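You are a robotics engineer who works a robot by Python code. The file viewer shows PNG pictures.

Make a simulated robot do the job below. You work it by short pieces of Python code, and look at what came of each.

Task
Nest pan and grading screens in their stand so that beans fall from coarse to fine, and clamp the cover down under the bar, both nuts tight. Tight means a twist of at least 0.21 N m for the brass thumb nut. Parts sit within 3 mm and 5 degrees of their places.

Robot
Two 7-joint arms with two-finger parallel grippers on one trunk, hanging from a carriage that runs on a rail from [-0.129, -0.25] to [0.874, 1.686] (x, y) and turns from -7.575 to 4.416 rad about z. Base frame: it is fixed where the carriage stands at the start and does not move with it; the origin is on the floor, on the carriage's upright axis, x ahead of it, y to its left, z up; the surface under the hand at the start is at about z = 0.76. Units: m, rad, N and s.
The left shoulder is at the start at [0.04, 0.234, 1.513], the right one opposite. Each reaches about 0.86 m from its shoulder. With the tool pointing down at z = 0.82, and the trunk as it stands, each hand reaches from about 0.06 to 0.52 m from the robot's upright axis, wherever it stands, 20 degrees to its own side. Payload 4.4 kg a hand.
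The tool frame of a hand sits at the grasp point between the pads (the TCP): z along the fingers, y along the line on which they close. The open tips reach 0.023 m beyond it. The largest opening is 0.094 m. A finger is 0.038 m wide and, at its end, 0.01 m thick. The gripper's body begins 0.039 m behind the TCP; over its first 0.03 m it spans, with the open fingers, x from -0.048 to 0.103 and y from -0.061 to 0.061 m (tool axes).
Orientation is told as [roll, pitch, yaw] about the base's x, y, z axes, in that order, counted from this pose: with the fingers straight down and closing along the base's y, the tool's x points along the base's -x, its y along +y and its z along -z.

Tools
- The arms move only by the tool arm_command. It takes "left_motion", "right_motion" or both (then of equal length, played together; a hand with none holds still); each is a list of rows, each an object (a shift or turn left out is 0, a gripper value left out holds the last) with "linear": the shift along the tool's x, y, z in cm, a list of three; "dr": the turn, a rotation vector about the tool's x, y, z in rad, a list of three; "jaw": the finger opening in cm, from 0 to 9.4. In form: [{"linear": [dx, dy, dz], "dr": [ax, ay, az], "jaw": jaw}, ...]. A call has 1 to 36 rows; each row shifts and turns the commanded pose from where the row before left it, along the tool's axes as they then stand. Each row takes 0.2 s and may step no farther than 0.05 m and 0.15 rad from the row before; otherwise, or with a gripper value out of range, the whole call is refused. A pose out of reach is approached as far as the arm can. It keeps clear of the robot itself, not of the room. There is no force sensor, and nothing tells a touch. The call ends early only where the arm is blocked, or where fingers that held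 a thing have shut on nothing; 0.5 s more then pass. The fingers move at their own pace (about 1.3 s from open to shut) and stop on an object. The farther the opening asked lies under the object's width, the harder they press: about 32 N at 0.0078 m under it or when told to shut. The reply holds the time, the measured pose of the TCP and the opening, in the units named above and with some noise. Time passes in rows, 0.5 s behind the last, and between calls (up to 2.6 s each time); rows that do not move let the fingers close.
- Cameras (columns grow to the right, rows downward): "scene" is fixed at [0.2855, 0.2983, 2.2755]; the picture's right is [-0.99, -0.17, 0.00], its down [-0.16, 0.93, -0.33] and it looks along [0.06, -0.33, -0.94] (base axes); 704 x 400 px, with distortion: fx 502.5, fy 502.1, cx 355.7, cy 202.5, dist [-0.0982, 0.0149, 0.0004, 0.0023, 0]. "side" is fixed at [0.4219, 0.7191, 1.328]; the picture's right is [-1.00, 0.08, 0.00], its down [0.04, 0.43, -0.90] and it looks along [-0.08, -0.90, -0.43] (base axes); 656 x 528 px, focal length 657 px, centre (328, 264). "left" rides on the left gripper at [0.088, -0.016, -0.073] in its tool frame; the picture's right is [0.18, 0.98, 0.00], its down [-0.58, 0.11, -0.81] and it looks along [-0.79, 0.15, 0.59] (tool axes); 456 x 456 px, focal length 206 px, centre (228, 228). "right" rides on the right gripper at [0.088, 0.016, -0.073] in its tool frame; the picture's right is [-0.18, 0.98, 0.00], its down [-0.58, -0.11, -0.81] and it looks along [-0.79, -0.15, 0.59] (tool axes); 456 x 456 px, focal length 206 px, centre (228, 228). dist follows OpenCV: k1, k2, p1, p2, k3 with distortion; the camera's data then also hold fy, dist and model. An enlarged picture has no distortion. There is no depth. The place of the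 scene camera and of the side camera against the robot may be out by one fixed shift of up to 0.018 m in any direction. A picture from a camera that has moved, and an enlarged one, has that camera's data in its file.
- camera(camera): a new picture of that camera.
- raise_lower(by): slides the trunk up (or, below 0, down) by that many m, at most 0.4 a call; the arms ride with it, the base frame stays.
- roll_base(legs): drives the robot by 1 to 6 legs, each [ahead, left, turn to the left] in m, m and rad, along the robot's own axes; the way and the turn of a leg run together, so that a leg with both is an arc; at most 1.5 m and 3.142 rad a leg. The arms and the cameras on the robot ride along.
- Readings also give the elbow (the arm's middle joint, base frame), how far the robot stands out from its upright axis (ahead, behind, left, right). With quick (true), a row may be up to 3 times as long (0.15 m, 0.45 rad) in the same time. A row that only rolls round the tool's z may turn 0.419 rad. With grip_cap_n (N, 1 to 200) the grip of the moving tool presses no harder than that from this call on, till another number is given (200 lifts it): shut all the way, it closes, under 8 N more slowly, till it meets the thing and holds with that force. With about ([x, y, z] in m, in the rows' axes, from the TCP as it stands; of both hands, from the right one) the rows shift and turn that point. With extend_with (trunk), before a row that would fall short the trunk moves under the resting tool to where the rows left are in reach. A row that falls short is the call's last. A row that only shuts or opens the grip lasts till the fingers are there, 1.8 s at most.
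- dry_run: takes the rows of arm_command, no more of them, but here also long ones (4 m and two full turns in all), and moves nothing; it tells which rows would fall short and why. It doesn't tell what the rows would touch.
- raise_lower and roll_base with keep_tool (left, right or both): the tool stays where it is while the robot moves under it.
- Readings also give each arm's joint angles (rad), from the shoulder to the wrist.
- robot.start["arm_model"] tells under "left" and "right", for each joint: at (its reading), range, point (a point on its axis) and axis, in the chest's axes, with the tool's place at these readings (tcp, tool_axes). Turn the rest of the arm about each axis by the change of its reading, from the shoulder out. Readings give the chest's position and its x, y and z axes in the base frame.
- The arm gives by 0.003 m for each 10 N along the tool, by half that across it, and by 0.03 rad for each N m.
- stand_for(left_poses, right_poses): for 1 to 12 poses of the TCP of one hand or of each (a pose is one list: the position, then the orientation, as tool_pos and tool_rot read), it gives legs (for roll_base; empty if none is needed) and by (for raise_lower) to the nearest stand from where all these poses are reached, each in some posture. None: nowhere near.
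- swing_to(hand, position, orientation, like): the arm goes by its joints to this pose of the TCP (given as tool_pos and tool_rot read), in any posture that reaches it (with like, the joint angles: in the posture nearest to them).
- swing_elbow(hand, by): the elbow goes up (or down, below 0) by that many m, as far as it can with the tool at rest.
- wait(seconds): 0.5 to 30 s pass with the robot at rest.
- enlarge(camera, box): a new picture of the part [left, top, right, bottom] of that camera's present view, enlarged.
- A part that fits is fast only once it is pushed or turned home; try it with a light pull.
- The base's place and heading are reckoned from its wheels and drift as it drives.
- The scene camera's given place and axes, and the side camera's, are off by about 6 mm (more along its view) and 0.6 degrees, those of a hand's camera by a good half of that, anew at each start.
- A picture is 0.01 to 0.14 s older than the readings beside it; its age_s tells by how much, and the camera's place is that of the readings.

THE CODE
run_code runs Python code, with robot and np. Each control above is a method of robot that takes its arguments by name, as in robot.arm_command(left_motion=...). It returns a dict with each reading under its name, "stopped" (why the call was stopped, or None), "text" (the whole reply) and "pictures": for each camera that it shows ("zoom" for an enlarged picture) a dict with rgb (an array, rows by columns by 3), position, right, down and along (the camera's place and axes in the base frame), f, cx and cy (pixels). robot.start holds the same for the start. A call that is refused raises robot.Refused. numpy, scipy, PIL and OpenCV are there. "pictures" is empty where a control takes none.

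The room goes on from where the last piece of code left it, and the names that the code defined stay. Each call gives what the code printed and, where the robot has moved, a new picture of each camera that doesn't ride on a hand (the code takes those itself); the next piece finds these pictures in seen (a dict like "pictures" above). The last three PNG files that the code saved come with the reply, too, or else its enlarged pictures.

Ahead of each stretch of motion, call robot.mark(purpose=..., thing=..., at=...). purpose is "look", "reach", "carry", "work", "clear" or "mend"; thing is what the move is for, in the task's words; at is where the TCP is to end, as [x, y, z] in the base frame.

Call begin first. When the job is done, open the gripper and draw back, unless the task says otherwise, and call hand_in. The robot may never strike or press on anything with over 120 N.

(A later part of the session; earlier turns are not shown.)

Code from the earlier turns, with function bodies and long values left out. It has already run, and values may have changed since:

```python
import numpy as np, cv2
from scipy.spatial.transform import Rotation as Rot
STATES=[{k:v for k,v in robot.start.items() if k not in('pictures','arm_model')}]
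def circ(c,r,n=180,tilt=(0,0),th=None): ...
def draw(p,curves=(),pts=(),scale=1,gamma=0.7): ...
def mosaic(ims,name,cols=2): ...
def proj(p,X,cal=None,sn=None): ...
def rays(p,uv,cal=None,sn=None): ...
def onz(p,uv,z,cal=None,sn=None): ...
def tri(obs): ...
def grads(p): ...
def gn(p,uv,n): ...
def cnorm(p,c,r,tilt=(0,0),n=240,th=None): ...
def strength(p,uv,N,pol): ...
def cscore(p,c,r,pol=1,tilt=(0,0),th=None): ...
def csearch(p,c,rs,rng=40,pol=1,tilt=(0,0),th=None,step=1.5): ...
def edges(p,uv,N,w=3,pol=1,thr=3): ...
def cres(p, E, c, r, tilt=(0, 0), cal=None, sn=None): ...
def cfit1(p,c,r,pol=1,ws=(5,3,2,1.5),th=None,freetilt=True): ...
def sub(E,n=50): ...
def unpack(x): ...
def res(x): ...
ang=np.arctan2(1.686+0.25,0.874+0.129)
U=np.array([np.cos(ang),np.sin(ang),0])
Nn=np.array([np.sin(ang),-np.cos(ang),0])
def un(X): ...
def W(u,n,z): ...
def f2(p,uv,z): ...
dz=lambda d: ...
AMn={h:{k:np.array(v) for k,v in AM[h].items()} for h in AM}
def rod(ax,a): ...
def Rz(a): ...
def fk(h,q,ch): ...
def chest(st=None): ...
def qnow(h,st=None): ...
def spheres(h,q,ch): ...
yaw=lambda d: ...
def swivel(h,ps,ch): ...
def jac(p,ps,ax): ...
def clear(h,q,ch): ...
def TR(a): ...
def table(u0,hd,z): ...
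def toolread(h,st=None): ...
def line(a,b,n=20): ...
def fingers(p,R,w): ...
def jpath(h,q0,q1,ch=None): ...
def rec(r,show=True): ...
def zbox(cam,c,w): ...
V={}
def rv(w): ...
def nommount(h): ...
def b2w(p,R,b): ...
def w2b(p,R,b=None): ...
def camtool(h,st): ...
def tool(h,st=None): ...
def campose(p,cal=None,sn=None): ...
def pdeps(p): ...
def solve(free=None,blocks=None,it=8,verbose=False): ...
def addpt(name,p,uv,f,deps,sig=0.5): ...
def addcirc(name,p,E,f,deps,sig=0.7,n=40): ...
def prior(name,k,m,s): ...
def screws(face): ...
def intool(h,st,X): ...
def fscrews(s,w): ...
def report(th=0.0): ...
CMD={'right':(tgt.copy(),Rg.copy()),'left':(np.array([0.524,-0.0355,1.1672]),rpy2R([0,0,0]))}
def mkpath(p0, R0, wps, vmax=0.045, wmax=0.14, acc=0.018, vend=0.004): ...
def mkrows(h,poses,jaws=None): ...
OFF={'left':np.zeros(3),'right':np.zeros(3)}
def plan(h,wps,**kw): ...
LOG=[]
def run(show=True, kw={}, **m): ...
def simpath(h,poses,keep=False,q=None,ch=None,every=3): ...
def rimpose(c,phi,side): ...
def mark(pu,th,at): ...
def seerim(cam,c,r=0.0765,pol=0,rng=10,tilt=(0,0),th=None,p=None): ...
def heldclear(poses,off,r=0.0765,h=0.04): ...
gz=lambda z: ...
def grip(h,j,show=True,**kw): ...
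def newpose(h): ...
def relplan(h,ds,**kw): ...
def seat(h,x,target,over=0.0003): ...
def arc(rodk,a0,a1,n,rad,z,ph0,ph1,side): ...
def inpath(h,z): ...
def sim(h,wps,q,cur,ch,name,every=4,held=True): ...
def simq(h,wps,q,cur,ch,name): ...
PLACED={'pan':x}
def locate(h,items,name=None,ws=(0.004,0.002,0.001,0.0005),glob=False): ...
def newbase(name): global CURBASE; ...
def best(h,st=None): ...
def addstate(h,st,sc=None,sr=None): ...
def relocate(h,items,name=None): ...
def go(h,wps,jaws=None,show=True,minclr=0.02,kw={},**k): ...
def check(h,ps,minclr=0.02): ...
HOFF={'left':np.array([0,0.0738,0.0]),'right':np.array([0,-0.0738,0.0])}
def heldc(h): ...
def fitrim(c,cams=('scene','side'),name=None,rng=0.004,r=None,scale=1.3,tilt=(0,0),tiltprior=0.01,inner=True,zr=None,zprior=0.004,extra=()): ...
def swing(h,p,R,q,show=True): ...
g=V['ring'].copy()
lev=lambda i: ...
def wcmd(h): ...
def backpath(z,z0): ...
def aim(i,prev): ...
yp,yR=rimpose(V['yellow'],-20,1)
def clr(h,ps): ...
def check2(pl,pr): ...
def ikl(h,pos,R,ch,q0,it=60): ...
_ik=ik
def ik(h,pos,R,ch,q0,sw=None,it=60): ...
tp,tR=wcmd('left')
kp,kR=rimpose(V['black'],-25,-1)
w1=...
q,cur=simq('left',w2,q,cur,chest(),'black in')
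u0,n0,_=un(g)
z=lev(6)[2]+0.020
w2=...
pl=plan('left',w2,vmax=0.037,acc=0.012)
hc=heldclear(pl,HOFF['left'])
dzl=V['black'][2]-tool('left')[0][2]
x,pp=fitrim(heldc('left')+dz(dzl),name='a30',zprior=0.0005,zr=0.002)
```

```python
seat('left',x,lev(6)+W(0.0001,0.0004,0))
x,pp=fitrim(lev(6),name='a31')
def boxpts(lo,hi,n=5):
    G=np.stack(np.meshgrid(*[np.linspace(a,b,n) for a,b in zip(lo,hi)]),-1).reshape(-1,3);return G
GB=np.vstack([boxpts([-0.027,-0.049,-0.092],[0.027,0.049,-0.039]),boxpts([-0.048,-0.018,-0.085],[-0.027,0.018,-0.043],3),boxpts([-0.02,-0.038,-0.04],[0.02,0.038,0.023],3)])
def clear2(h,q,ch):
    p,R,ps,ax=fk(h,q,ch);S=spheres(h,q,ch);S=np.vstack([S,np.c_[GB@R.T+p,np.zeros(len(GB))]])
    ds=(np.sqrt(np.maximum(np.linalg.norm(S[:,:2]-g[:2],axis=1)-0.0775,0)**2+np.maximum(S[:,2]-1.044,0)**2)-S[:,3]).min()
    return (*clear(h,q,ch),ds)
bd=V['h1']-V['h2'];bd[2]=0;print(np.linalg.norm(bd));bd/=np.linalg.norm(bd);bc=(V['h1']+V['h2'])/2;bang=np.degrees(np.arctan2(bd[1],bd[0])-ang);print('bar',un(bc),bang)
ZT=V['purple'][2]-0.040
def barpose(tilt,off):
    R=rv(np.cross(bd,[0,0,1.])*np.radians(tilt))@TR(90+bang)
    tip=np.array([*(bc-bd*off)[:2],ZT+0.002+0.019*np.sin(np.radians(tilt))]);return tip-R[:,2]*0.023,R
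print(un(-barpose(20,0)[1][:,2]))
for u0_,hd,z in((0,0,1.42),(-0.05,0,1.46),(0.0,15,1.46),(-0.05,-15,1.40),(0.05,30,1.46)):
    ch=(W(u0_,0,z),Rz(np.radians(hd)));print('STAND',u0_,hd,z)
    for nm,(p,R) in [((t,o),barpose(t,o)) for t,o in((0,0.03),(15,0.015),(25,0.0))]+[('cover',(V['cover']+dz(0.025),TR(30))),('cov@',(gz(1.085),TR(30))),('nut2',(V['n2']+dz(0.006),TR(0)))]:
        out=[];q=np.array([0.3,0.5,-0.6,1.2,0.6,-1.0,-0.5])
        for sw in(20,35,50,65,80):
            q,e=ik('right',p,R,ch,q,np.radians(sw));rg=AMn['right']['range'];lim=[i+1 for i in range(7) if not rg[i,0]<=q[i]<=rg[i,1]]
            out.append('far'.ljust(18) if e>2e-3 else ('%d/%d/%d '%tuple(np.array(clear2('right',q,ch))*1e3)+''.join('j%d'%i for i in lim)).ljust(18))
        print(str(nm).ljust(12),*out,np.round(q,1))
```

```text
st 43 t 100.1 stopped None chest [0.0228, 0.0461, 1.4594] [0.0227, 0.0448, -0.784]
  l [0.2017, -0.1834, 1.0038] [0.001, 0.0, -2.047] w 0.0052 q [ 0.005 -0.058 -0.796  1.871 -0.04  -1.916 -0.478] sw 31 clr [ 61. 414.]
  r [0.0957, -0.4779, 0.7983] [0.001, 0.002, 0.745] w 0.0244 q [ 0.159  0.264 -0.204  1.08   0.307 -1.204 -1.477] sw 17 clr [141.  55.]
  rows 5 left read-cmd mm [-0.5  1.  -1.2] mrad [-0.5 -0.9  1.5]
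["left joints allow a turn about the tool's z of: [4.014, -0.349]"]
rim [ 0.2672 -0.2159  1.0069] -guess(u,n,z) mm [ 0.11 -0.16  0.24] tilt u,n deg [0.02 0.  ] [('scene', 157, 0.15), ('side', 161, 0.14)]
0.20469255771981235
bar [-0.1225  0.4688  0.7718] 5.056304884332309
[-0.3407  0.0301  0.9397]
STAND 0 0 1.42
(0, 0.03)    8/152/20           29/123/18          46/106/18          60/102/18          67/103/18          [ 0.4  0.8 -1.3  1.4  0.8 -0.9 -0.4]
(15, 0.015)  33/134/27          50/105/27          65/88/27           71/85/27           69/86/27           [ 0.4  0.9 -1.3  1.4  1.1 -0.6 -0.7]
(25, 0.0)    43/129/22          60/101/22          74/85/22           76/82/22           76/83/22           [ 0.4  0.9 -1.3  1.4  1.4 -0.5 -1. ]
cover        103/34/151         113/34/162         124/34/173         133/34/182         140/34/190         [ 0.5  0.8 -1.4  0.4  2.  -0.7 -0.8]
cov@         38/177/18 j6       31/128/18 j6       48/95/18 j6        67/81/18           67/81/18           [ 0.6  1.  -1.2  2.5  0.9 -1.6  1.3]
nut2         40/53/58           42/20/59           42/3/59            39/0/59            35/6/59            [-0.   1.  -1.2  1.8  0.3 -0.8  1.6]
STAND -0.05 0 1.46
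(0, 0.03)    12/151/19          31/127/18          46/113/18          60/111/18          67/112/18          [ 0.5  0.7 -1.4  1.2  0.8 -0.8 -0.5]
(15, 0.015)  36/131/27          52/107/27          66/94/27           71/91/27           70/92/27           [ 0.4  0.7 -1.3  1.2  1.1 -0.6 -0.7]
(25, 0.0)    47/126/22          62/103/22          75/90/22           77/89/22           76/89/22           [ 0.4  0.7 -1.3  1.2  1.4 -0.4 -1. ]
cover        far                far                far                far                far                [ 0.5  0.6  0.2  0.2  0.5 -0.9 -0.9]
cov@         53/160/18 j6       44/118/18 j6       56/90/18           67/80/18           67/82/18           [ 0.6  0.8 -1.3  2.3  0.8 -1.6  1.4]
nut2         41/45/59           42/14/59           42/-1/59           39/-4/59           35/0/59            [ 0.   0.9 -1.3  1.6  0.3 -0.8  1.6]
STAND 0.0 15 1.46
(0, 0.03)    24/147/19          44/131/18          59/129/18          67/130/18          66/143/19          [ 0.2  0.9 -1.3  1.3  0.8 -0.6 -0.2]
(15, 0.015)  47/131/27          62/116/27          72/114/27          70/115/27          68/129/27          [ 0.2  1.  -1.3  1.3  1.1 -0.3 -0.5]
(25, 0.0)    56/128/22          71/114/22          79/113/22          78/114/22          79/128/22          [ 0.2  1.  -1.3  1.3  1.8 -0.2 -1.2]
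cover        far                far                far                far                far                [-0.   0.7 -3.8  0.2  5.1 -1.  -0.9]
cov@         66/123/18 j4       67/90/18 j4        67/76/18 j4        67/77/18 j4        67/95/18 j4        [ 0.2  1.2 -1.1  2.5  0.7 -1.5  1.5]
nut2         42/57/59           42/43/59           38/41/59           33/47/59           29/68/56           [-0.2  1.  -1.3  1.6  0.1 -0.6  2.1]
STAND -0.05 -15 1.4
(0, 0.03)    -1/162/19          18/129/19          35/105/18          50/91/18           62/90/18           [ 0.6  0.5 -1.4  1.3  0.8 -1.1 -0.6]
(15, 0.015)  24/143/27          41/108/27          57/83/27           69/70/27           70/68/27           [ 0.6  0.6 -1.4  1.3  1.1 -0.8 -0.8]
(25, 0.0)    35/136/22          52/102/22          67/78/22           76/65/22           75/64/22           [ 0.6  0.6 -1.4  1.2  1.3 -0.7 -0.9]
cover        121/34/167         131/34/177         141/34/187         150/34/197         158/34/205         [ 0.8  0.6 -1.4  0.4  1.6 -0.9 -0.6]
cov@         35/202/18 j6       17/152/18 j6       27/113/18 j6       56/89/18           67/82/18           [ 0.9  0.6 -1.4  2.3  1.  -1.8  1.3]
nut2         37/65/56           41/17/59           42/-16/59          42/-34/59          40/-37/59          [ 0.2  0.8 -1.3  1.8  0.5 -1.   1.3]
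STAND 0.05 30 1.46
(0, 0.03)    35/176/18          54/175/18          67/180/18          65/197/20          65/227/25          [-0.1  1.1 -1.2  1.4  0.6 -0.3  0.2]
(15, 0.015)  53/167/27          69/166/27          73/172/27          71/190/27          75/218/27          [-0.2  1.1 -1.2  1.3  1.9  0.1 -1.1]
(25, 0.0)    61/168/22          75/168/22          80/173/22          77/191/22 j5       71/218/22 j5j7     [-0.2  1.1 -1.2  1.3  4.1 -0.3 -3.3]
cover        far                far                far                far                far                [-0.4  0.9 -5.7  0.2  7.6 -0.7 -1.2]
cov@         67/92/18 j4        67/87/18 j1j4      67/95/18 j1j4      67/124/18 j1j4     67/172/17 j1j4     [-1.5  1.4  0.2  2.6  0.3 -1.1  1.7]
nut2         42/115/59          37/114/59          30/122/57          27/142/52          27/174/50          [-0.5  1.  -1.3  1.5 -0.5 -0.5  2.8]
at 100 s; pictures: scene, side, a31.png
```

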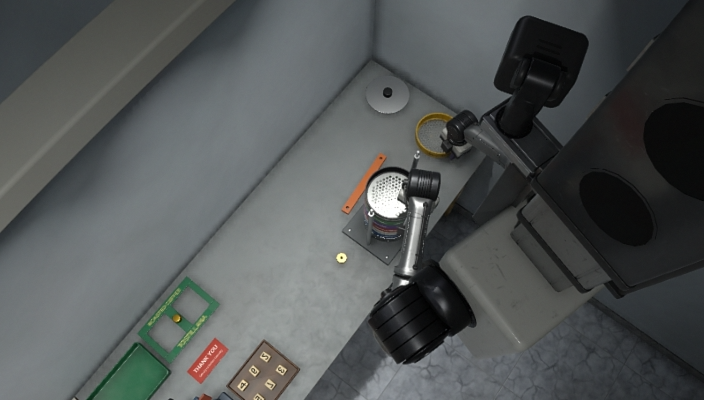

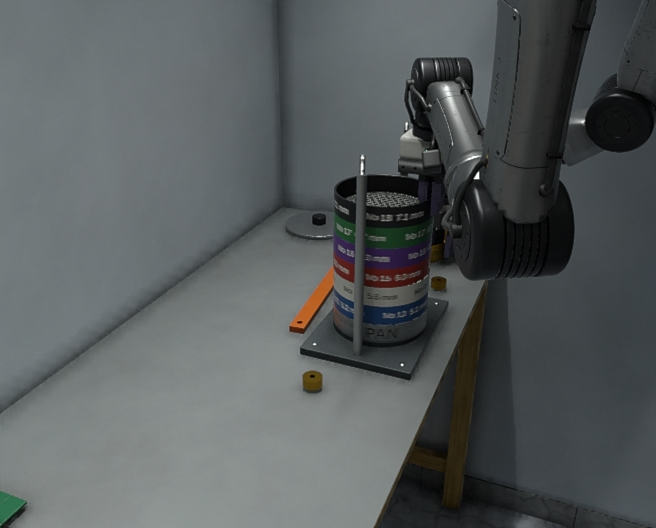

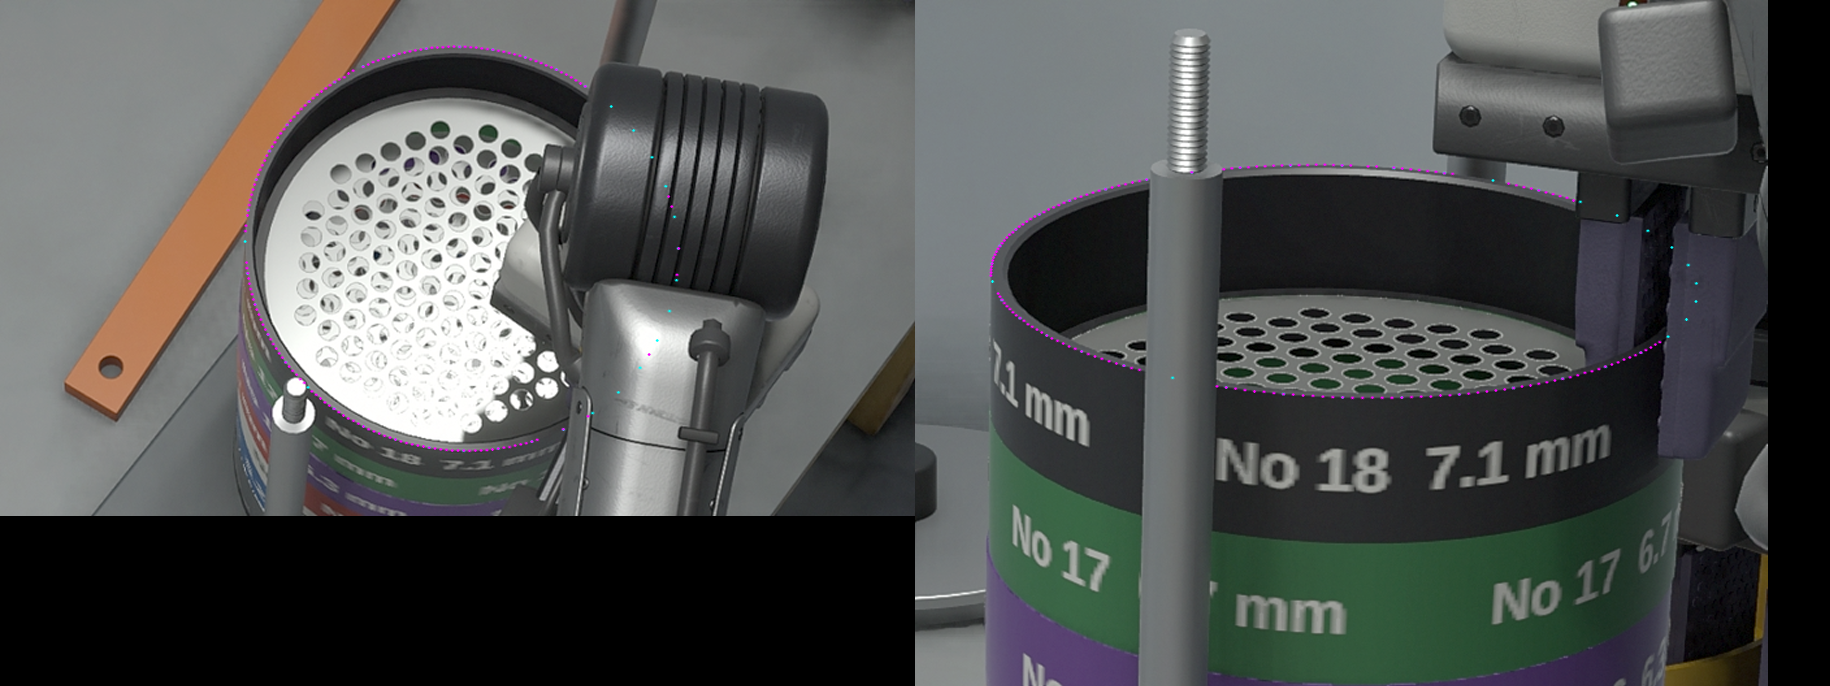

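```python
PLACED['black']=x
tp,tR=wcmd('left')
pl=plan('left',[(tp+dz(0.045),tR,0.014),(W(-0.02,0.205,1.04),TR(-92),0.05),(W(0.24,0.15,0.93),TR(-100))],vmax=0.04,acc=0.012)
z=lev(7)[2]+0.019
wy=[(yp+dz(0.08),yR,0.04),(*rimpose(W(u0-0.19,n0-0.116,z+0.002),25,1),0.085),(*rimpose(W(u0-0.010,n0-0.116,z+0.001),12,1),0.075),(*rimpose(gz(z),0,1),)]
pr=plan('right',wy,vmax=0.035,acc=0.012)
simpath('left',pl);simpath('right',pr,every=2);print(heldclear(pr,HOFF['right']));check2(pl,pr)
```

```text
0 [-0.0707  0.2644  1.0128] sw 31 clr [ 59. 411.] [ 0.01 -0.07 -0.8   1.88 -0.04 -1.94 -0.48]  
3 [-0.0344  0.2236  1.042 ] sw 17 clr [ 78. 444.] [-0.23 -0.17 -0.69  2.09 -0.3  -1.99 -0.75]  
6 [0.0631 0.1888 1.004 ] sw 25 clr [ 94. 541.] [-0.43  0.07 -0.63  2.24 -0.21 -1.84 -0.8 ]  
9 [0.1639 0.1675 0.9613] sw 30 clr [157. 642.] [-0.62  0.31 -0.49  2.27 -0.05 -1.59 -0.83]  
12 [0.2345 0.1525 0.9314] sw 34 clr [216. 713.] [-0.75  0.46 -0.39  2.22  0.05 -1.36 -0.85]  
13 [0.2379 0.1518 0.93  ] sw 34 clr [219. 717.] [-0.76  0.47 -0.38  2.22  0.05 -1.35 -0.86]  
0 [-0.3814  0.3044  0.8072] sw 18 clr [142.  54.] [ 0.15  0.27 -0.2   1.12  0.31 -1.23 -1.47]  
2 [-0.3806  0.3031  0.8574] sw 19 clr [141.  55.] [ 0.1   0.31 -0.18  1.34  0.32 -1.4  -1.43]  
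4 [-0.3654  0.2779  0.9111] sw 22 clr [133.  65.] [ 0.    0.37 -0.19  1.62  0.37 -1.55 -1.47]  
6 [-0.3416  0.2381  0.9589] sw 28 clr [132.  83.] [-0.11  0.46 -0.21  1.89  0.42 -1.66 -1.55]  
8 [-0.3173  0.1983  1.0065] sw 33 clr [145. 101.] [-0.21  0.55 -0.22  2.13  0.48 -1.75 -1.62]  
10 [-0.2759  0.1658  1.0448] sw 38 clr [147.  91.] [-0.26  0.6  -0.3   2.34  0.48 -1.84 -1.68]  
12 [-0.2129  0.1525  1.0586] sw 36 clr [138. 132.] [-0.27  0.49 -0.43  2.44  0.33 -1.95 -1.53]  
14 [-0.1464  0.1528  1.0584] sw 41 clr [134. 157.] [-0.2   0.41 -0.67  2.43  0.21 -2.01 -1.3 ]  
16 [-0.0925  0.1882  1.0578] sw 57 clr [117. 135.] [ 0.12  0.42 -1.01  2.32  0.35 -2.   -0.84]  
18 [-0.0743  0.245   1.0573] sw 54 clr [ 83. 158.] [ 0.23  0.31 -1.    2.17  0.4  -2.   -0.74]  
20 [-0.0702  0.2636  1.0571] sw 52 clr [ 69. 167.] [ 0.26  0.27 -0.99  2.12  0.4  -2.   -0.73]  
[153 153 152 145 125 105  87  73  62  51  43  37  32  32  37  39  33  23  17  17  17]
every row is in reach [0.0594 0.411 ] [0.0691 0.0544] min hand distance 0.34920661241882167
at 100 s; pictures: scene, side
```

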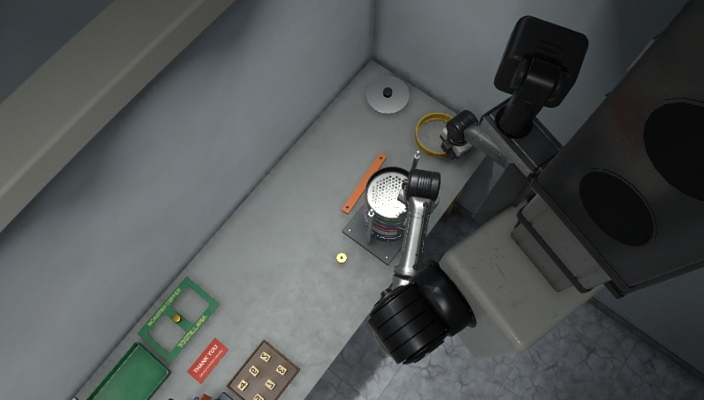

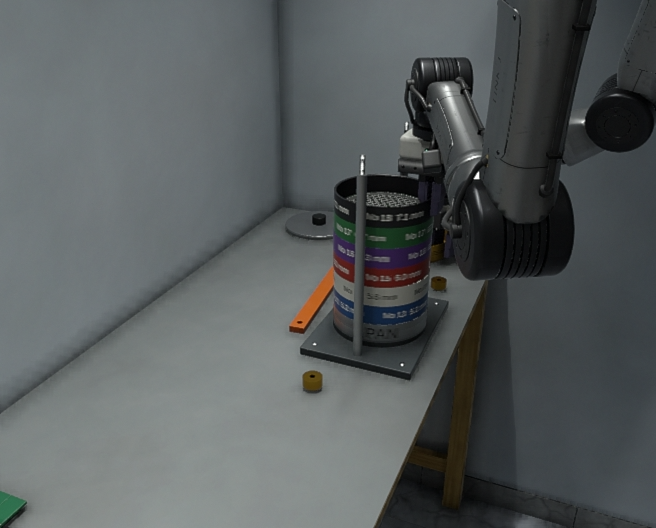

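```python
mark('clear','grading screen No 18 (black)',tp+dz(0.06))
run(show=False,left=([CMD['left']],[2.4]),right=([CMD['right']],[0]));print(STATES[-1]['left_grip_width'],STATES[-1]['right_grip_width'])
assert STATES[-1]['right_grip_width']<0.006 and STATES[-1]['left_grip_width']>0.022
newpose('right');dzr=V['yellow'][2]-tool('right')[0][2]
mark('carry','grading screen No 19 (yellow)',rimpose(lev(7),0,1)[0])
def lift(by,keep=None,show=True):
    r=robot.raise_lower(by=by,**({'keep_tool':keep} if keep else {}));rec(r,show)
    for h in CMD:
        if keep not in(h,'both'): CMD[h]=(CMD[h][0]+dz(by),CMD[h][1])
        print(h,'best-cmd',np.round((best(h)[0]-CMD[h][0])*1e3,1))
lift(0.06)
pl=plan('left',[(W(-0.02,0.205,1.06),TR(-92),0.05),(W(0.24,0.15,1.0),TR(-100))],vmax=0.04,acc=0.012)
pr=plan('right',wy[1:],vmax=0.035,acc=0.012)
simpath('right',pr,every=3);hc=heldclear(pr,HOFF['right']);print(hc);check2(pl,pr);assert hc.min()>=15
run(left=(pl,None),right=(pr,None))
x,pp=fitrim(heldc('right')+dz(dzr),name='a32',zprior=0.0005,zr=0.002);print('off',un(x[:3]-lev(7))*1e3)
```

```text
["left joints allow a turn about the tool's z of: [4.014, -0.349]", "right joints allow a turn about the tool's z of: [3.316, -1.92]"]
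0.0248 0.0051
st 45 t 102.3 stopped None chest [0.0222, 0.0457, 1.5195] [0.0227, 0.0448, -0.784]
  l [0.2019, -0.1826, 1.0623] [-0.001, 0.0, -2.047] w 0.0248 q [-0.003 -0.065 -0.787  1.864 -0.054 -1.909 -0.492] sw 31 clr [ 73. 413.]
  r [0.0938, -0.4794, 0.8586] [0.002, 0.001, 0.748] w 0.0051 q [ 0.159  0.257 -0.192  1.077  0.3   -1.208 -1.485] sw 17 clr [142.  55.]
right best-cmd [-0.8  0.4 -0.8]
left best-cmd [-0.8  2.2 -2.1]
0 [-0.3787  0.2999  0.8652] sw 17 clr [140.  56.] [ 0.14  0.27 -0.2   1.13  0.3  -1.23 -1.49]  
3 [-0.3504  0.2527  0.9281] sw 24 clr [128.  76.] [-0.06  0.37 -0.23  1.56  0.35 -1.42 -1.58]  
6 [-0.3162  0.1964  1.0032] sw 32 clr [146. 107.] [-0.22  0.51 -0.27  1.96  0.41 -1.58 -1.68]  
9 [-0.2456  0.1563  1.0548] sw 36 clr [143. 124.] [-0.32  0.52 -0.37  2.24  0.34 -1.72 -1.66]  
12 [-0.1463  0.1528  1.0584] sw 34 clr [134. 198.] [-0.33  0.32 -0.57  2.27  0.08 -1.82 -1.48]  
15 [-0.0802  0.219   1.0575] sw 27 clr [ 98. 273.] [-0.2   0.08 -0.64  2.1  -0.06 -1.89 -1.34]  
18 [-0.0702  0.2636  1.0571] sw 23 clr [ 69. 290.] [-0.11 -0.01 -0.61  1.98 -0.07 -1.9  -1.29]  
[148 137 119 100  84  71  61  52  43  37  32  32  37  39  33  23  17  17  17]
every row is in reach [0.0767 0.4162] [0.0691 0.0561] min hand distance 0.3301384178270635
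st 46 t 106.6 stopped None chest [0.0222, 0.0456, 1.5192] [0.0227, 0.0447, -0.784]
  l [0.2442, 0.1453, 0.9996] [0.001, -0.004, -2.217] w 0.0248 q [-0.613  0.728 -0.642  2.253  0.096 -1.339 -0.529] sw 53 clr [223. 725.]
  r [0.2009, -0.1831, 1.0582] [0.004, -0.001, 1.094] w 0.0051 q [-0.105  0.    -0.62   1.986 -0.061 -1.902 -1.283] sw 24 clr [ 70. 290.]
  rows 19 left read-cmd mm [-0.   3.9 -0.4] mrad [-3.8  1.6  6. ]
  rows 19 right read-cmd mm [-0.8  0.5  1.1] mrad [2.7 3.1 0.9]
["left joints allow a turn about the tool's z of: [3.665, -2.443]", "right joints allow a turn about the tool's z of: [0.524, -3.316]"]
rim [ 0.2663 -0.217   1.0585] -guess(u,n,z) mm [-1.22  0.25 -0.1 ] tilt u,n deg [0.38 0.2 ] [('scene', 169, 0.12), ('side', 177, 0.15)]
off [-1.3478 -0.5183 19.8766]
at 107 s; pictures: scene, side, a32.png
```

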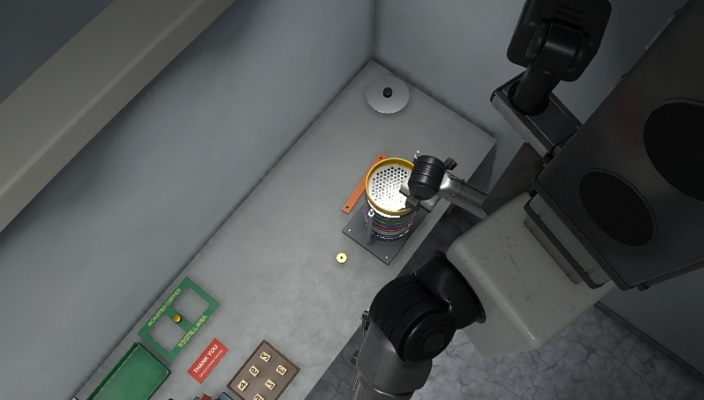

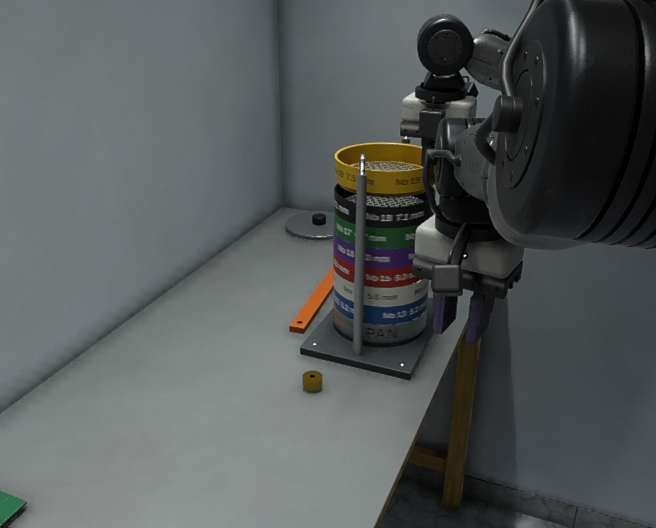

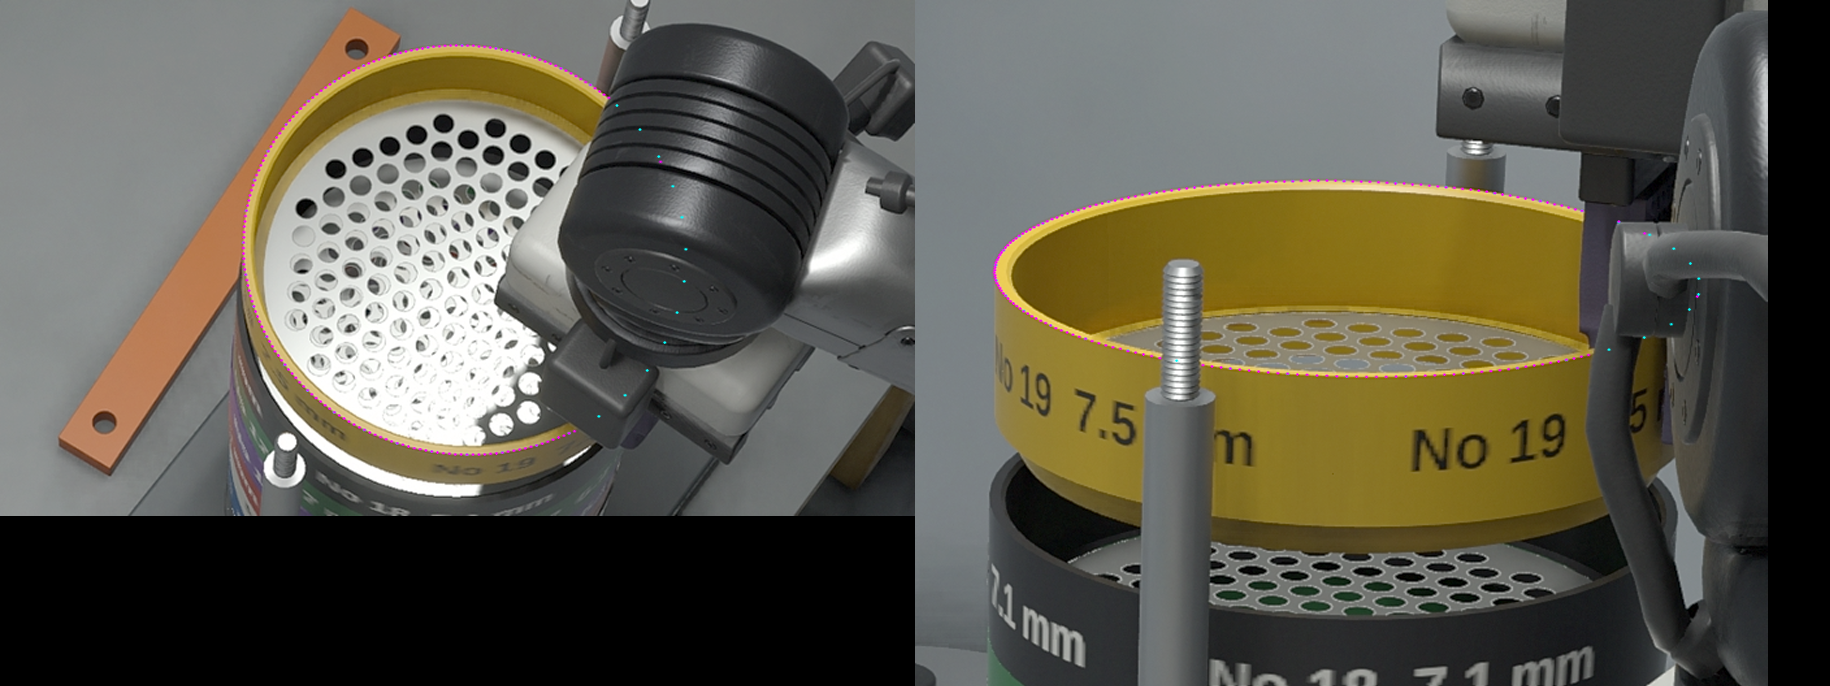

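```python
seat('right',x,lev(7)+W(-0.0002,0.0,0))
x,pp=fitrim(lev(7),name='a33');PLACED['yellow']=x
for s0,mm in LOG:
    for h,(ps,js) in mm.items():
        if len(ps)<6: continue
        q=qnow(h,STATES[s0]);ch=chest(STATES[s0]);mn=[]
        for p,R in ps: q,e=ik(h,p,R,ch,q);mn.append(q)
        q1=qnow(h,STATES[s0+1]);print(s0,h,round(np.degrees(swivel(h,fk(h,q,ch)[2],ch))),round(np.degrees(swivel(h,fk(h,q1,ch)[2],ch))),np.round(np.min(mn,0),2),np.round(np.max(mn,0)[3],2))
```

```text
st 47 t 107.8 stopped None chest [0.0223, 0.0455, 1.5193] [0.0227, 0.0447, -0.784]
  l [0.2443, 0.1453, 0.9996] [0.001, -0.004, -2.217] w 0.0248 q [-0.613  0.73  -0.642  2.251  0.096 -1.339 -0.529] sw 53 clr [224. 726.]
  r [0.203, -0.1824, 1.038] [-0.002, 0.001, 1.093] w 0.0051 q [-0.112  0.007 -0.625  1.932 -0.065 -1.836 -1.272] sw 25 clr [ 64. 288.]
  rows 5 right read-cmd mm [0.3 0.4 1. ] mrad [-1.8 -1.3 -0.1]
["right joints allow a turn about the tool's z of: [0.524, -3.316]"]
rim [ 0.2679 -0.2156  1.039 ] -guess(u,n,z) mm [0.62 0.33 0.35] tilt u,n deg [-0.   -0.01] [('scene', 166, 0.09), ('side', 172, 0.11)]
1 right 42 42 [ 0.2   0.47 -0.65  0.62  0.78 -1.04 -1.52] 1.12
4 right 53 54 [-0.2   0.46 -0.84  0.95  0.21 -1.79 -1.35] 2.36
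7 right 55 55 [-0.19  0.45 -0.86  1.5   0.21 -1.4  -0.26] 1.97
7 left 71 69 [ 0.76 -0.02 -1.26  0.93  0.57 -1.87 -1.01] 1.36
10 left 66 66 [ 0.44  0.69 -1.04  1.12  0.9  -1.25 -0.7 ] 1.7
13 left 68 68 [ 0.13  0.75 -1.02  1.23  0.91 -1.03 -0.65] 1.48
15 left 65 66 [ 0.12  0.62 -1.03  0.96  0.91 -1.01 -0.87] 1.45
18 left 62 62 [ 0.08  0.1  -1.39  1.    0.15 -1.49 -0.84] 1.94
21 left 64 64 [ 0.09  0.1  -1.18  0.87  0.23 -1.58 -1.17] 1.98
23 left 54 54 [-0.03  0.09 -1.28  0.91  0.08 -1.6  -1.15] 2.09
26 left 64 64 [-0.07  0.08 -1.07  1.52  0.16 -1.68 -0.55] 1.98
26 right 23 23 [ 0.08  0.33 -0.26  1.23  0.36 -1.56 -1.4 ] 1.56
28 right 28 28 [-0.31  0.04 -0.66  1.27 -0.03 -1.68 -1.7 ] 2.1
31 left 47 48 [-0.13  0.06 -1.15  1.6   0.05 -1.8  -0.54] 2.25
31 right 17 17 [-0.23  0.03 -0.63  1.08 -0.04 -1.79 -1.48] 2.03
34 left 47 48 [-0.23  0.07 -0.98  1.25  0.11 -1.88 -0.71] 2.14
36 left 38 38 [-0.31 -0.01 -1.05  1.29 -0.04 -1.91 -0.69] 2.35
39 left 43 43 [-0.16 -0.01 -0.89  0.62  0.05 -1.98 -1.39] 2.22
41 left 30 30 [-0.27 -0.08 -1.01  0.69 -0.1  -1.99 -1.37] 2.45
45 left 53 53 [-0.6  -0.06 -0.83  1.88 -0.07 -1.91 -0.54] 2.26
45 right 23 24 [-0.33 -0.01 -0.64  1.13 -0.07 -1.9  -1.74] 2.28
at 108 s; pictures: scene, side, a33.png
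```

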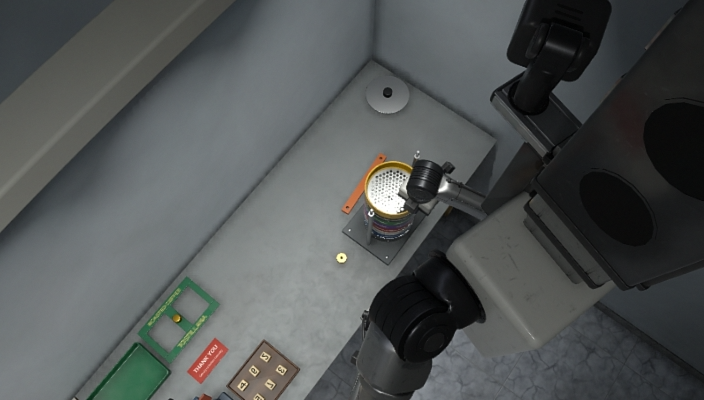

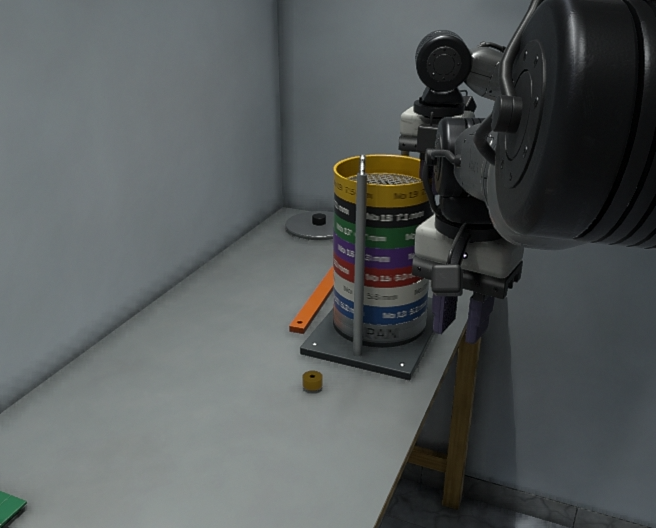

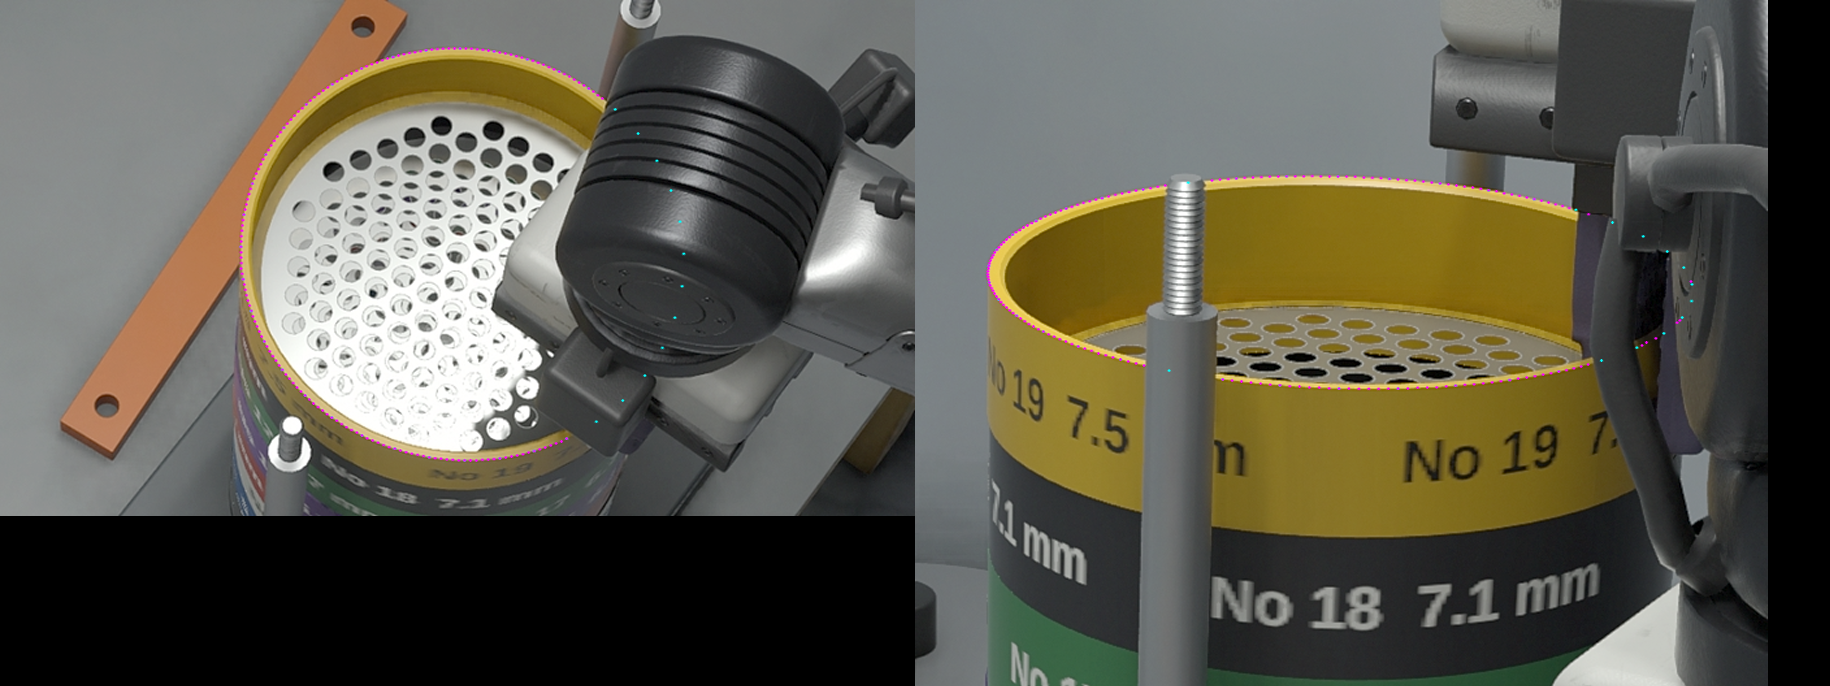

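```python
def simq(h,wps,q,cur,ch,name,ps=None):
    ps=ps or mkpath(*cur,wps,vmax=0.03,acc=0.012);cl=[];sw=[];far=False;qs=[]
    for i,(p,R) in enumerate(ps):
        c=ch[i] if isinstance(ch,list) else ch
        q,e=ik(h,p,R,c,q);cl.append(clear2(h,q,c));sw.append(np.degrees(swivel(h,fk(h,q,c)[2],c)));far|=e>1e-3;qs.append(q)
    print(' ',name.ljust(10),len(ps),'rod/wall/stack',np.round(np.min(cl,0)*1e3),'sw',round(min(sw)),round(max(sw)),round(sw[-1]),'FAR' if far else '','j4',np.round([np.min(qs,0)[3],np.max(qs,0)[3]],2),'j6min',round(np.min(qs,0)[5],2),'q',np.round(q,2));return q,ps[-1]
tp,tR=wcmd('right');cp=V['cover']+dz(0.025);print(V['cover'],ZT)
wa=[(tp+dz(0.05),tR,0.016),(W(-0.13,0.225,1.085),TR(80),0.05),(W(-0.29,0.25,1.06),TR(55),0.09),(W(-0.33,0.47,1.03),TR(25))]
for u0_,hd in((-0.02,-12),(0.02,-8),(0.0,0)):
    print(u0_,hd);q,cur=simq('right',wa,qnow('right'),CMD['right'],chest(),'away')
    chs=[(W(0.05+(u0_-0.05)*s,0,1.519),Rz(np.radians(-45+(hd+45)*s))) for s in np.linspace(0,1,15)]
    q,cur=simq('right',None,q,cur,chs,'roll',ps=[cur]*15)
    ch=(W(u0_,0,1.389),Rz(np.radians(hd)));cur=(cur[0]-dz(0.13),cur[1])
    q,cur=simq('right',[(cp+dz(0.05),TR(15),0.025),(cp,TR(15))],q,cur,ch,'cover')
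    ch=(W(u0_,0,1.469),ch[1]);cur=(cur[0]+dz(0.08),cur[1])
    q,cur=simq('right',[(gz(1.085)+Nn*0.15,TR(60),0.09),(gz(1.085),TR(70))],q,cur,ch,'cover in')
    p,R=barpose(15,0.012)
    q,cur=simq('right',[(gz(1.11),TR(70),0.02),(W(-0.14,0.50,1.09),R,0.08),(p+W(-0.01,0.012,0.12),R,0.03),(p+dz(0.05),R,0.02),(p,R)],q,cur,ch,'bar')
    ch=(W(u0_,0,1.499),ch[1]);cur=(cur[0]+dz(0.03),cur[1]);R2=Rz(np.radians(-bang))@R;p2=gz(1.13)-U*0.018
    q,cur=simq('right',[(p+W(0,0.015,0.35),R,0.06),(p2,R2)],q,cur,ch,'bar in')
    n2=V['n2']+dz(0.006)
    q,cur=simq('right',[(p2+W(-0.03,-0.09,0),TR(75),0.04),(n2+W(-0.01,-0.03,0.3),TR(40),0.06),(n2+dz(0.05),TR(35),0.03),(n2,TR(35))],q,cur,ch,'nut2')
    q,cur=simq('right',[(n2+dz(0.35),TR(35),0.05),(V['rod2']+dz(0.06),TR(35))],q,cur,ch,'nut2 in')
    print('  nut1',ik('left',V['n1']+dz(0.006),TR(0),ch,np.array([.5,.2,-.8,.7,.6,-1,0.]),np.radians(45)))
```

```text
[ 0.3361 -0.6673  0.7712] 0.7597592202989519
-0.02 -12
  away       19 rod/wall/stack [ 64. 143.   0.] sw -3 25 -3  j4 [1.18 2.17] j6min -1.99 q [ 0.47 -0.05  0.03  1.18 -0.06 -1.64 -0.76]
  roll       15 rod/wall/stack [ 85. 142. 129.] sw -16 -3 -16  j4 [1.18 1.73] j6min -1.8 q [ 0.03  0.08  0.47  1.73  0.06 -1.8  -0.62]
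  cover      10 rod/wall/stack [65. 35. 91.] sw -23 -16 -23  j4 [0.5 1.7] j6min -1.79 q [ 0.55  0.39  0.5   0.5   0.04 -1.17 -0.63]
  cover in   22 rod/wall/stack [-17.  42.  11.] sw -23 -5 -18 FAR j4 [0.59 2.24] j6min -2.01 q [-0.18 -0.4  -0.08  2.24 -0.46 -2.01 -1.16]
  bar        19 rod/wall/stack [-34. 240. -35.] sw -38 -17 -37 FAR j4 [1.   2.26] j6min -2.01 q [ 0.25 -0.2   0.63  1.   -0.07 -1.19 -1.93]
  bar in     18 rod/wall/stack [-31. 240. -27.] sw -37 -22 -22 FAR j4 [1.04 2.33] j6min -2.01 q [-0.2  -0.4   0.09  2.33 -0.13 -2.01 -1.54]
  nut2       20 rod/wall/stack [ 28. 211.  47.] sw -36 -19 -36 FAR j4 [1.38 2.51] j6min -2.01 q [-0.22 -0.26  0.58  1.38 -0.1  -1.05 -0.92]
  nut2 in    17 rod/wall/stack [ 28. 221.  43.] sw -36 -27 -27 FAR j4 [1.42 2.48] j6min -2.01 q [-0.18 -0.4   0.24  2.36 -0.38 -2.01 -0.85]
  nut1 (array([ 0.3725, -0.0843, -0.8233,  0.6168,  0.2654, -0.9512,  0.3798]), np.float64(1.4258715550299488e-05))
0.02 -8
  away       19 rod/wall/stack [ 64. 143.   0.] sw -3 25 -3  j4 [1.18 2.17] j6min -1.99 q [ 0.47 -0.05  0.03  1.18 -0.06 -1.64 -0.76]
  roll       15 rod/wall/stack [ 82. 142. 125.] sw -19 -3 -19  j4 [1.18 1.73] j6min -1.79 q [-0.02  0.15  0.6   1.73  0.14 -1.79 -0.67]
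  cover      10 rod/wall/stack [45. 36. 72.] sw -27 -19 -27  j4 [0.4 1.7] j6min -1.78 q [ 0.53  0.51  0.58  0.4   0.09 -1.12 -0.71]
  cover in   22 rod/wall/stack [-23.  43.  14.] sw -26 40 40  j4 [0.53 2.34] j6min -2.01 q [-0.01  0.51 -0.51  2.34  0.48 -2.01 -0.09]
  bar        19 rod/wall/stack [35. 48. 25.] sw 39 49 39  j4 [1.07 2.37] j6min -2.01 q [ 0.15  0.47 -0.55  1.07  0.86 -0.93 -1.26]
  bar in     18 rod/wall/stack [37. 35. 26.] sw 40 50 49  j4 [1.11 2.41] j6min -1.62 q [-0.08  0.76 -0.46  2.41  0.75 -1.62 -0.35]
  nut2       20 rod/wall/stack [ 42. -63.  36.] sw 50 81 65 FAR j4 [1.38 2.51] j6min -1.81 q [-0.12  0.76 -0.96  1.38  0.47 -0.72  0.49]
  nut2 in    17 rod/wall/stack [ 41. -65.  54.] sw 65 84 70  j4 [1.42 2.51] j6min -1.54 q [ 0.04  1.11 -0.7   2.42  0.78 -1.54  0.77]
  nut1 (array([ 0.4625, -0.2891, -0.8168,  0.2828,  0.2085, -0.8141,  0.3626]), np.float64(8.504910290857255e-05))
0.0 0
  away       19 rod/wall/stack [ 64. 143.   0.] sw -3 25 -3  j4 [1.18 2.17] j6min -1.99 q [ 0.47 -0.05  0.03  1.18 -0.06 -1.64 -0.76]
  roll       15 rod/wall/stack [ 83. 142. 126.] sw -26 -3 -26  j4 [1.18 1.81] j6min -1.8 q [-0.13  0.12  0.73  1.81  0.18 -1.79 -0.64]
  cover      10 rod/wall/stack [51. 36. 79.] sw -32 -26 -32  j4 [0.71 1.78] j6min -1.78 q [ 0.29  0.49  0.74  0.71  0.15 -1.26 -0.68]
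  cover in   22 rod/wall/stack [-24.  42.  14.] sw -31 37 37  j4 [0.77 2.39] j6min -2.01 q [-0.13  0.51 -0.41  2.39  0.45 -2.01 -0.03]
  bar        19 rod/wall/stack [44. 31. 25.] sw 36 48 36  j4 [1.17 2.42] j6min -2.01 q [ 0.02  0.51 -0.43  1.17  0.84 -0.9  -1.18]
  bar in     18 rod/wall/stack [46. 20. 26.] sw 36 49 47  j4 [1.21 2.47] j6min -1.6 q [-0.24  0.76 -0.33  2.47  0.69 -1.6  -0.28]
  nut2       20 rod/wall/stack [ 35. -47.  24.] sw 47 88 82 FAR j4 [1.42 2.51] j6min -1.71 q [ 0.04  0.86 -1.36  1.42  0.35 -0.61  1.01]
  nut2 in    17 rod/wall/stack [ 34. -51.  54.] sw 82 89 85 FAR j4 [1.46 2.51] j6min -1.31 q [ 0.39  1.32 -1.24  2.48  0.74 -1.31  1.09]
  nut1 (array([ 0.5539, -0.3374, -6.6444,  0.15  ,  5.9764, -0.7531,  0.3472]), np.float64(0.20501460546109437))
at 108 s; pictures: none, as the robot has not moved
```

```python
def simswing(h,q,p,R,sw,ch,name):
    q1,e=ik(h,p,R,ch,q,np.radians(sw));qs=np.linspace(q,q1,15);cl=np.min([clear2(h,a,ch) for a in qs],0);zs=[fk(h,a,ch)[0][2] for a in qs]
    print(' ',name.ljust(10),'swing',np.round(cl*1e3),'zmin',round(min(zs),3),np.round(q1,2),e>1e-3 and 'FAR' or '');return q1,(p,R)
for u0_,hd,sw in((0.0,-8,45),(0.03,0,40),(0.0,-8,30)):
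    print(u0_,hd);q,cur=simq('right',wa,qnow('right'),CMD['right'],chest(),'away')
    chs=[(W(0.05+(u0_-0.05)*s,0,1.519),Rz(np.radians(-45+(hd+45)*s))) for s in np.linspace(0,1,15)]
    q,cur=simq('right',None,q,cur,chs,'roll',ps=[cur]*15)
    ch=(W(u0_,0,1.389),Rz(np.radians(hd)));cur=(cur[0]-dz(0.13),cur[1])
    q,cur=simswing('right',q,cp+dz(0.05),TR(15),sw,ch,'precover')
    q,cur=simq('right',[(cp,TR(15))],q,cur,ch,'cover')
    ch=(W(u0_,0,1.499),ch[1]);cur=(cur[0]+dz(0.11),cur[1])
    q,cur=simq('right',[(gz(1.085)+Nn*0.17,TR(40),0.10),(gz(1.085),TR(50))],q,cur,ch,'cover in')
    p,R=barpose(15,0.012)
    q,cur=simq('right',[(gz(1.11),TR(50),0.02),(W(-0.10,0.50,1.09),TR(90),0.08),(p+W(-0.005,0.015,0.12),R,0.03),(p+dz(0.05),R,0.02),(p,R)],q,cur,ch,'bar')
    ch=(W(u0_,0,1.559),ch[1]);cur=(cur[0]+dz(0.06),cur[1]);R2=Rz(np.radians(-bang))@R;p2=gz(1.13)-U*0.018
    q,cur=simq('right',[(p+W(0.04,0.025,0.35),R,0.06),(p2,R2)],q,cur,ch,'bar in')
```

```text
0.0 -8
  away       19 rod/wall/stack [ 64. 143.   0.] sw -3 25 -3  j4 [1.18 2.17] j6min -1.99 q [ 0.47 -0.05  0.03  1.18 -0.06 -1.64 -0.76]
  roll       15 rod/wall/stack [ 83. 142. 127.] sw -19 -3 -19  j4 [1.18 1.75] j6min -1.8 q [-0.02  0.12  0.57  1.75  0.12 -1.8  -0.64]
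  precover   swing [ 76.  34. 103.] zmin 0.842 [ 0.36  0.86 -0.49  0.87  1.05 -1.14 -0.21] 
  cover      5 rod/wall/stack [129.  34. 173.] sw 38 44 38  j4 [0.54 0.84] j6min -1.13 q [ 0.47  0.72 -0.51  0.54  1.04 -1.02 -0.38]
  cover in   22 rod/wall/stack [56. 33. 17.] sw 40 60 60  j4 [0.62 2.24] j6min -1.77 q [ 0.22  0.69 -0.88  2.24  0.61 -1.77  0.54]
  bar        19 rod/wall/stack [48. 64. 25.] sw 59 65 59  j4 [0.88 2.27] j6min -1.82 q [ 0.32  0.49 -0.95  0.88  1.1  -0.71 -1.2 ]
  bar in     17 rod/wall/stack [52. 22. 25.] sw 59 68 68  j4 [0.93 2.25] j6min -1.31 q [ 0.19  0.9  -0.93  2.25  0.69 -1.31 -0.16]
0.03 0
  away       19 rod/wall/stack [ 64. 143.   0.] sw -3 25 -3  j4 [1.18 2.17] j6min -1.99 q [ 0.47 -0.05  0.03  1.18 -0.06 -1.64 -0.76]
  roll       15 rod/wall/stack [ 81. 143. 124.] sw -27 -3 -27  j4 [1.18 1.77] j6min -1.79 q [-0.14  0.16  0.78  1.77  0.22 -1.78 -0.68]
  precover   swing [71. 34. 94.] zmin 0.837 [ 0.07  0.97 -0.26  0.88  1.16 -1.08 -0.27] 
  cover      5 rod/wall/stack [111.  34. 157.] sw 31 39 31  j4 [0.56 0.85] j6min -1.07 q [ 0.25  0.84 -0.31  0.56  1.13 -1.   -0.46]
  cover in   22 rod/wall/stack [56. 41. 17.] sw 33 59 59  j4 [0.64 2.35] j6min -1.69 q [-0.04  0.85 -0.67  2.35  0.6  -1.69  0.57]
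  bar        19 rod/wall/stack [50. 69. 25.] sw 53 64 53  j4 [1.   2.39] j6min -1.73 q [ 0.14  0.62 -0.78  1.    1.13 -0.68 -1.21]
  bar in     17 rod/wall/stack [53. 28. 25.] sw 54 68 68  j4 [1.04 2.33] j6min -1.16 q [-0.14  1.07 -0.69  2.33  0.65 -1.16 -0.11]
0.0 -8
  away       19 rod/wall/stack [ 64. 143.   0.] sw -3 25 -3  j4 [1.18 2.17] j6min -1.99 q [ 0.47 -0.05  0.03  1.18 -0.06 -1.64 -0.76]
  roll       15 rod/wall/stack [ 83. 142. 127.] sw -19 -3 -19  j4 [1.18 1.75] j6min -1.8 q [-0.02  0.12  0.57  1.75  0.12 -1.8  -0.64]
  precover   swing [ 78.  34. 103.] zmin 0.844 [ 0.3   0.76 -0.21  0.87  0.84 -1.24 -0.28] 
  cover      5 rod/wall/stack [114.  34. 157.] sw 24 29 24  j4 [0.54 0.84] j6min -1.22 q [ 0.44  0.66 -0.25  0.54  0.82 -1.08 -0.43]
  cover in   22 rod/wall/stack [56. 41. 17.] sw 25 47 47  j4 [0.62 2.24] j6min -1.89 q [ 0.05  0.55 -0.66  2.24  0.49 -1.89  0.35]
  bar        19 rod/wall/stack [38. 74. 25.] sw 46 55 47  j4 [0.88 2.27] j6min -1.95 q [ 0.26  0.43 -0.73  0.88  0.97 -0.8  -1.28]
  bar in     17 rod/wall/stack [41. 31. 25.] sw 47 57 57  j4 [0.93 2.25] j6min -1.42 q [ 0.    0.78 -0.69  2.25  0.66 -1.42 -0.31]
at 108 s; pictures: none, as the robot has not moved
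```

```python
mark('clear','grading screen No 19 (yellow)',tp+dz(0.05))
grip('right',2.4,show=False)
mark('reach','cover',cp)
go('right',wa,jaws=[None]*5+[5.5],vmax=0.04)
x,pp=fitrim(lev(7));PLACED['yellow']=x;V['top']=x[:3].copy()
def rollto(u_,hd,keep=None):
    x_,y_,h0=STATES[-1]['robot x, y, heading'];du=u_-np.array([x_,y_,0])@U;dh=np.radians(hd)-h0
    L=du/np.sinc(dh/2/np.pi);a=ang-h0-dh/2
    r=robot.roll_base(legs=[[float(L*np.cos(a)),float(L*np.sin(a)),float(dh)]],**({'keep_tool':keep} if keep else {}));rec(r)
    newbase('base%d'%len(STATES))
    for h in CMD: CMD[h]=best(h);OFF[h]=np.zeros(3)
rollto(0.0,-8,'right')
```

```text
["right joints allow a turn about the tool's z of: [0.524, -3.316]"]
check right 16 rows; rod/wall [ 64. 142.] every row is in reach
st 49 t 112.3 stopped None chest [0.0223, 0.0455, 1.5193] [0.0227, 0.0447, -0.784]
  l [0.2444, 0.1452, 0.9996] [0.001, -0.004, -2.217] w 0.0248 q [-0.613  0.728 -0.642  2.251  0.096 -1.339 -0.529] sw 53 clr [223. 725.]
  r [0.2664, -0.5122, 1.0298] [-0.004, 0.004, -0.044] w 0.0553 q [ 0.475 -0.047  0.037  1.166 -0.063 -1.641 -0.756] sw -3 clr [ 88. 142.]
  rows 16 right read-cmd mm [ 0.9 -1.5 -0.7] mrad [-3.8  4.2 -2.6]
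["right joints allow a turn about the tool's z of: [1.571, -2.793]"]
rim [ 0.2679 -0.2156  1.039 ] -guess(u,n,z) mm [0.63 0.34 0.34] tilt u,n deg [-0.01 -0.03] [('scene', 239, 0.1), ('side', 184, 0.11)]
st 50 t 118.3 stopped None chest [-0.0015, 0.0004, 1.5187] [0.0008, -0.0019, -0.133]
  l [0.1154, 0.2143, 1.0003] [0.001, -0.005, -1.565] w 0.0248 q [-0.613  0.73  -0.642  2.253  0.096 -1.339 -0.529] sw 53 clr [338. 709.]
  r [0.2687, -0.5105, 1.0305] [0.003, -0.003, -0.03] w 0.0553 q [-0.012  0.119  0.579  1.745  0.112 -1.799 -0.658] sw -20 clr [ 87. 144.]
at 118 s; pictures: scene, side, 345_zoom.png, 347_zoom.png
```

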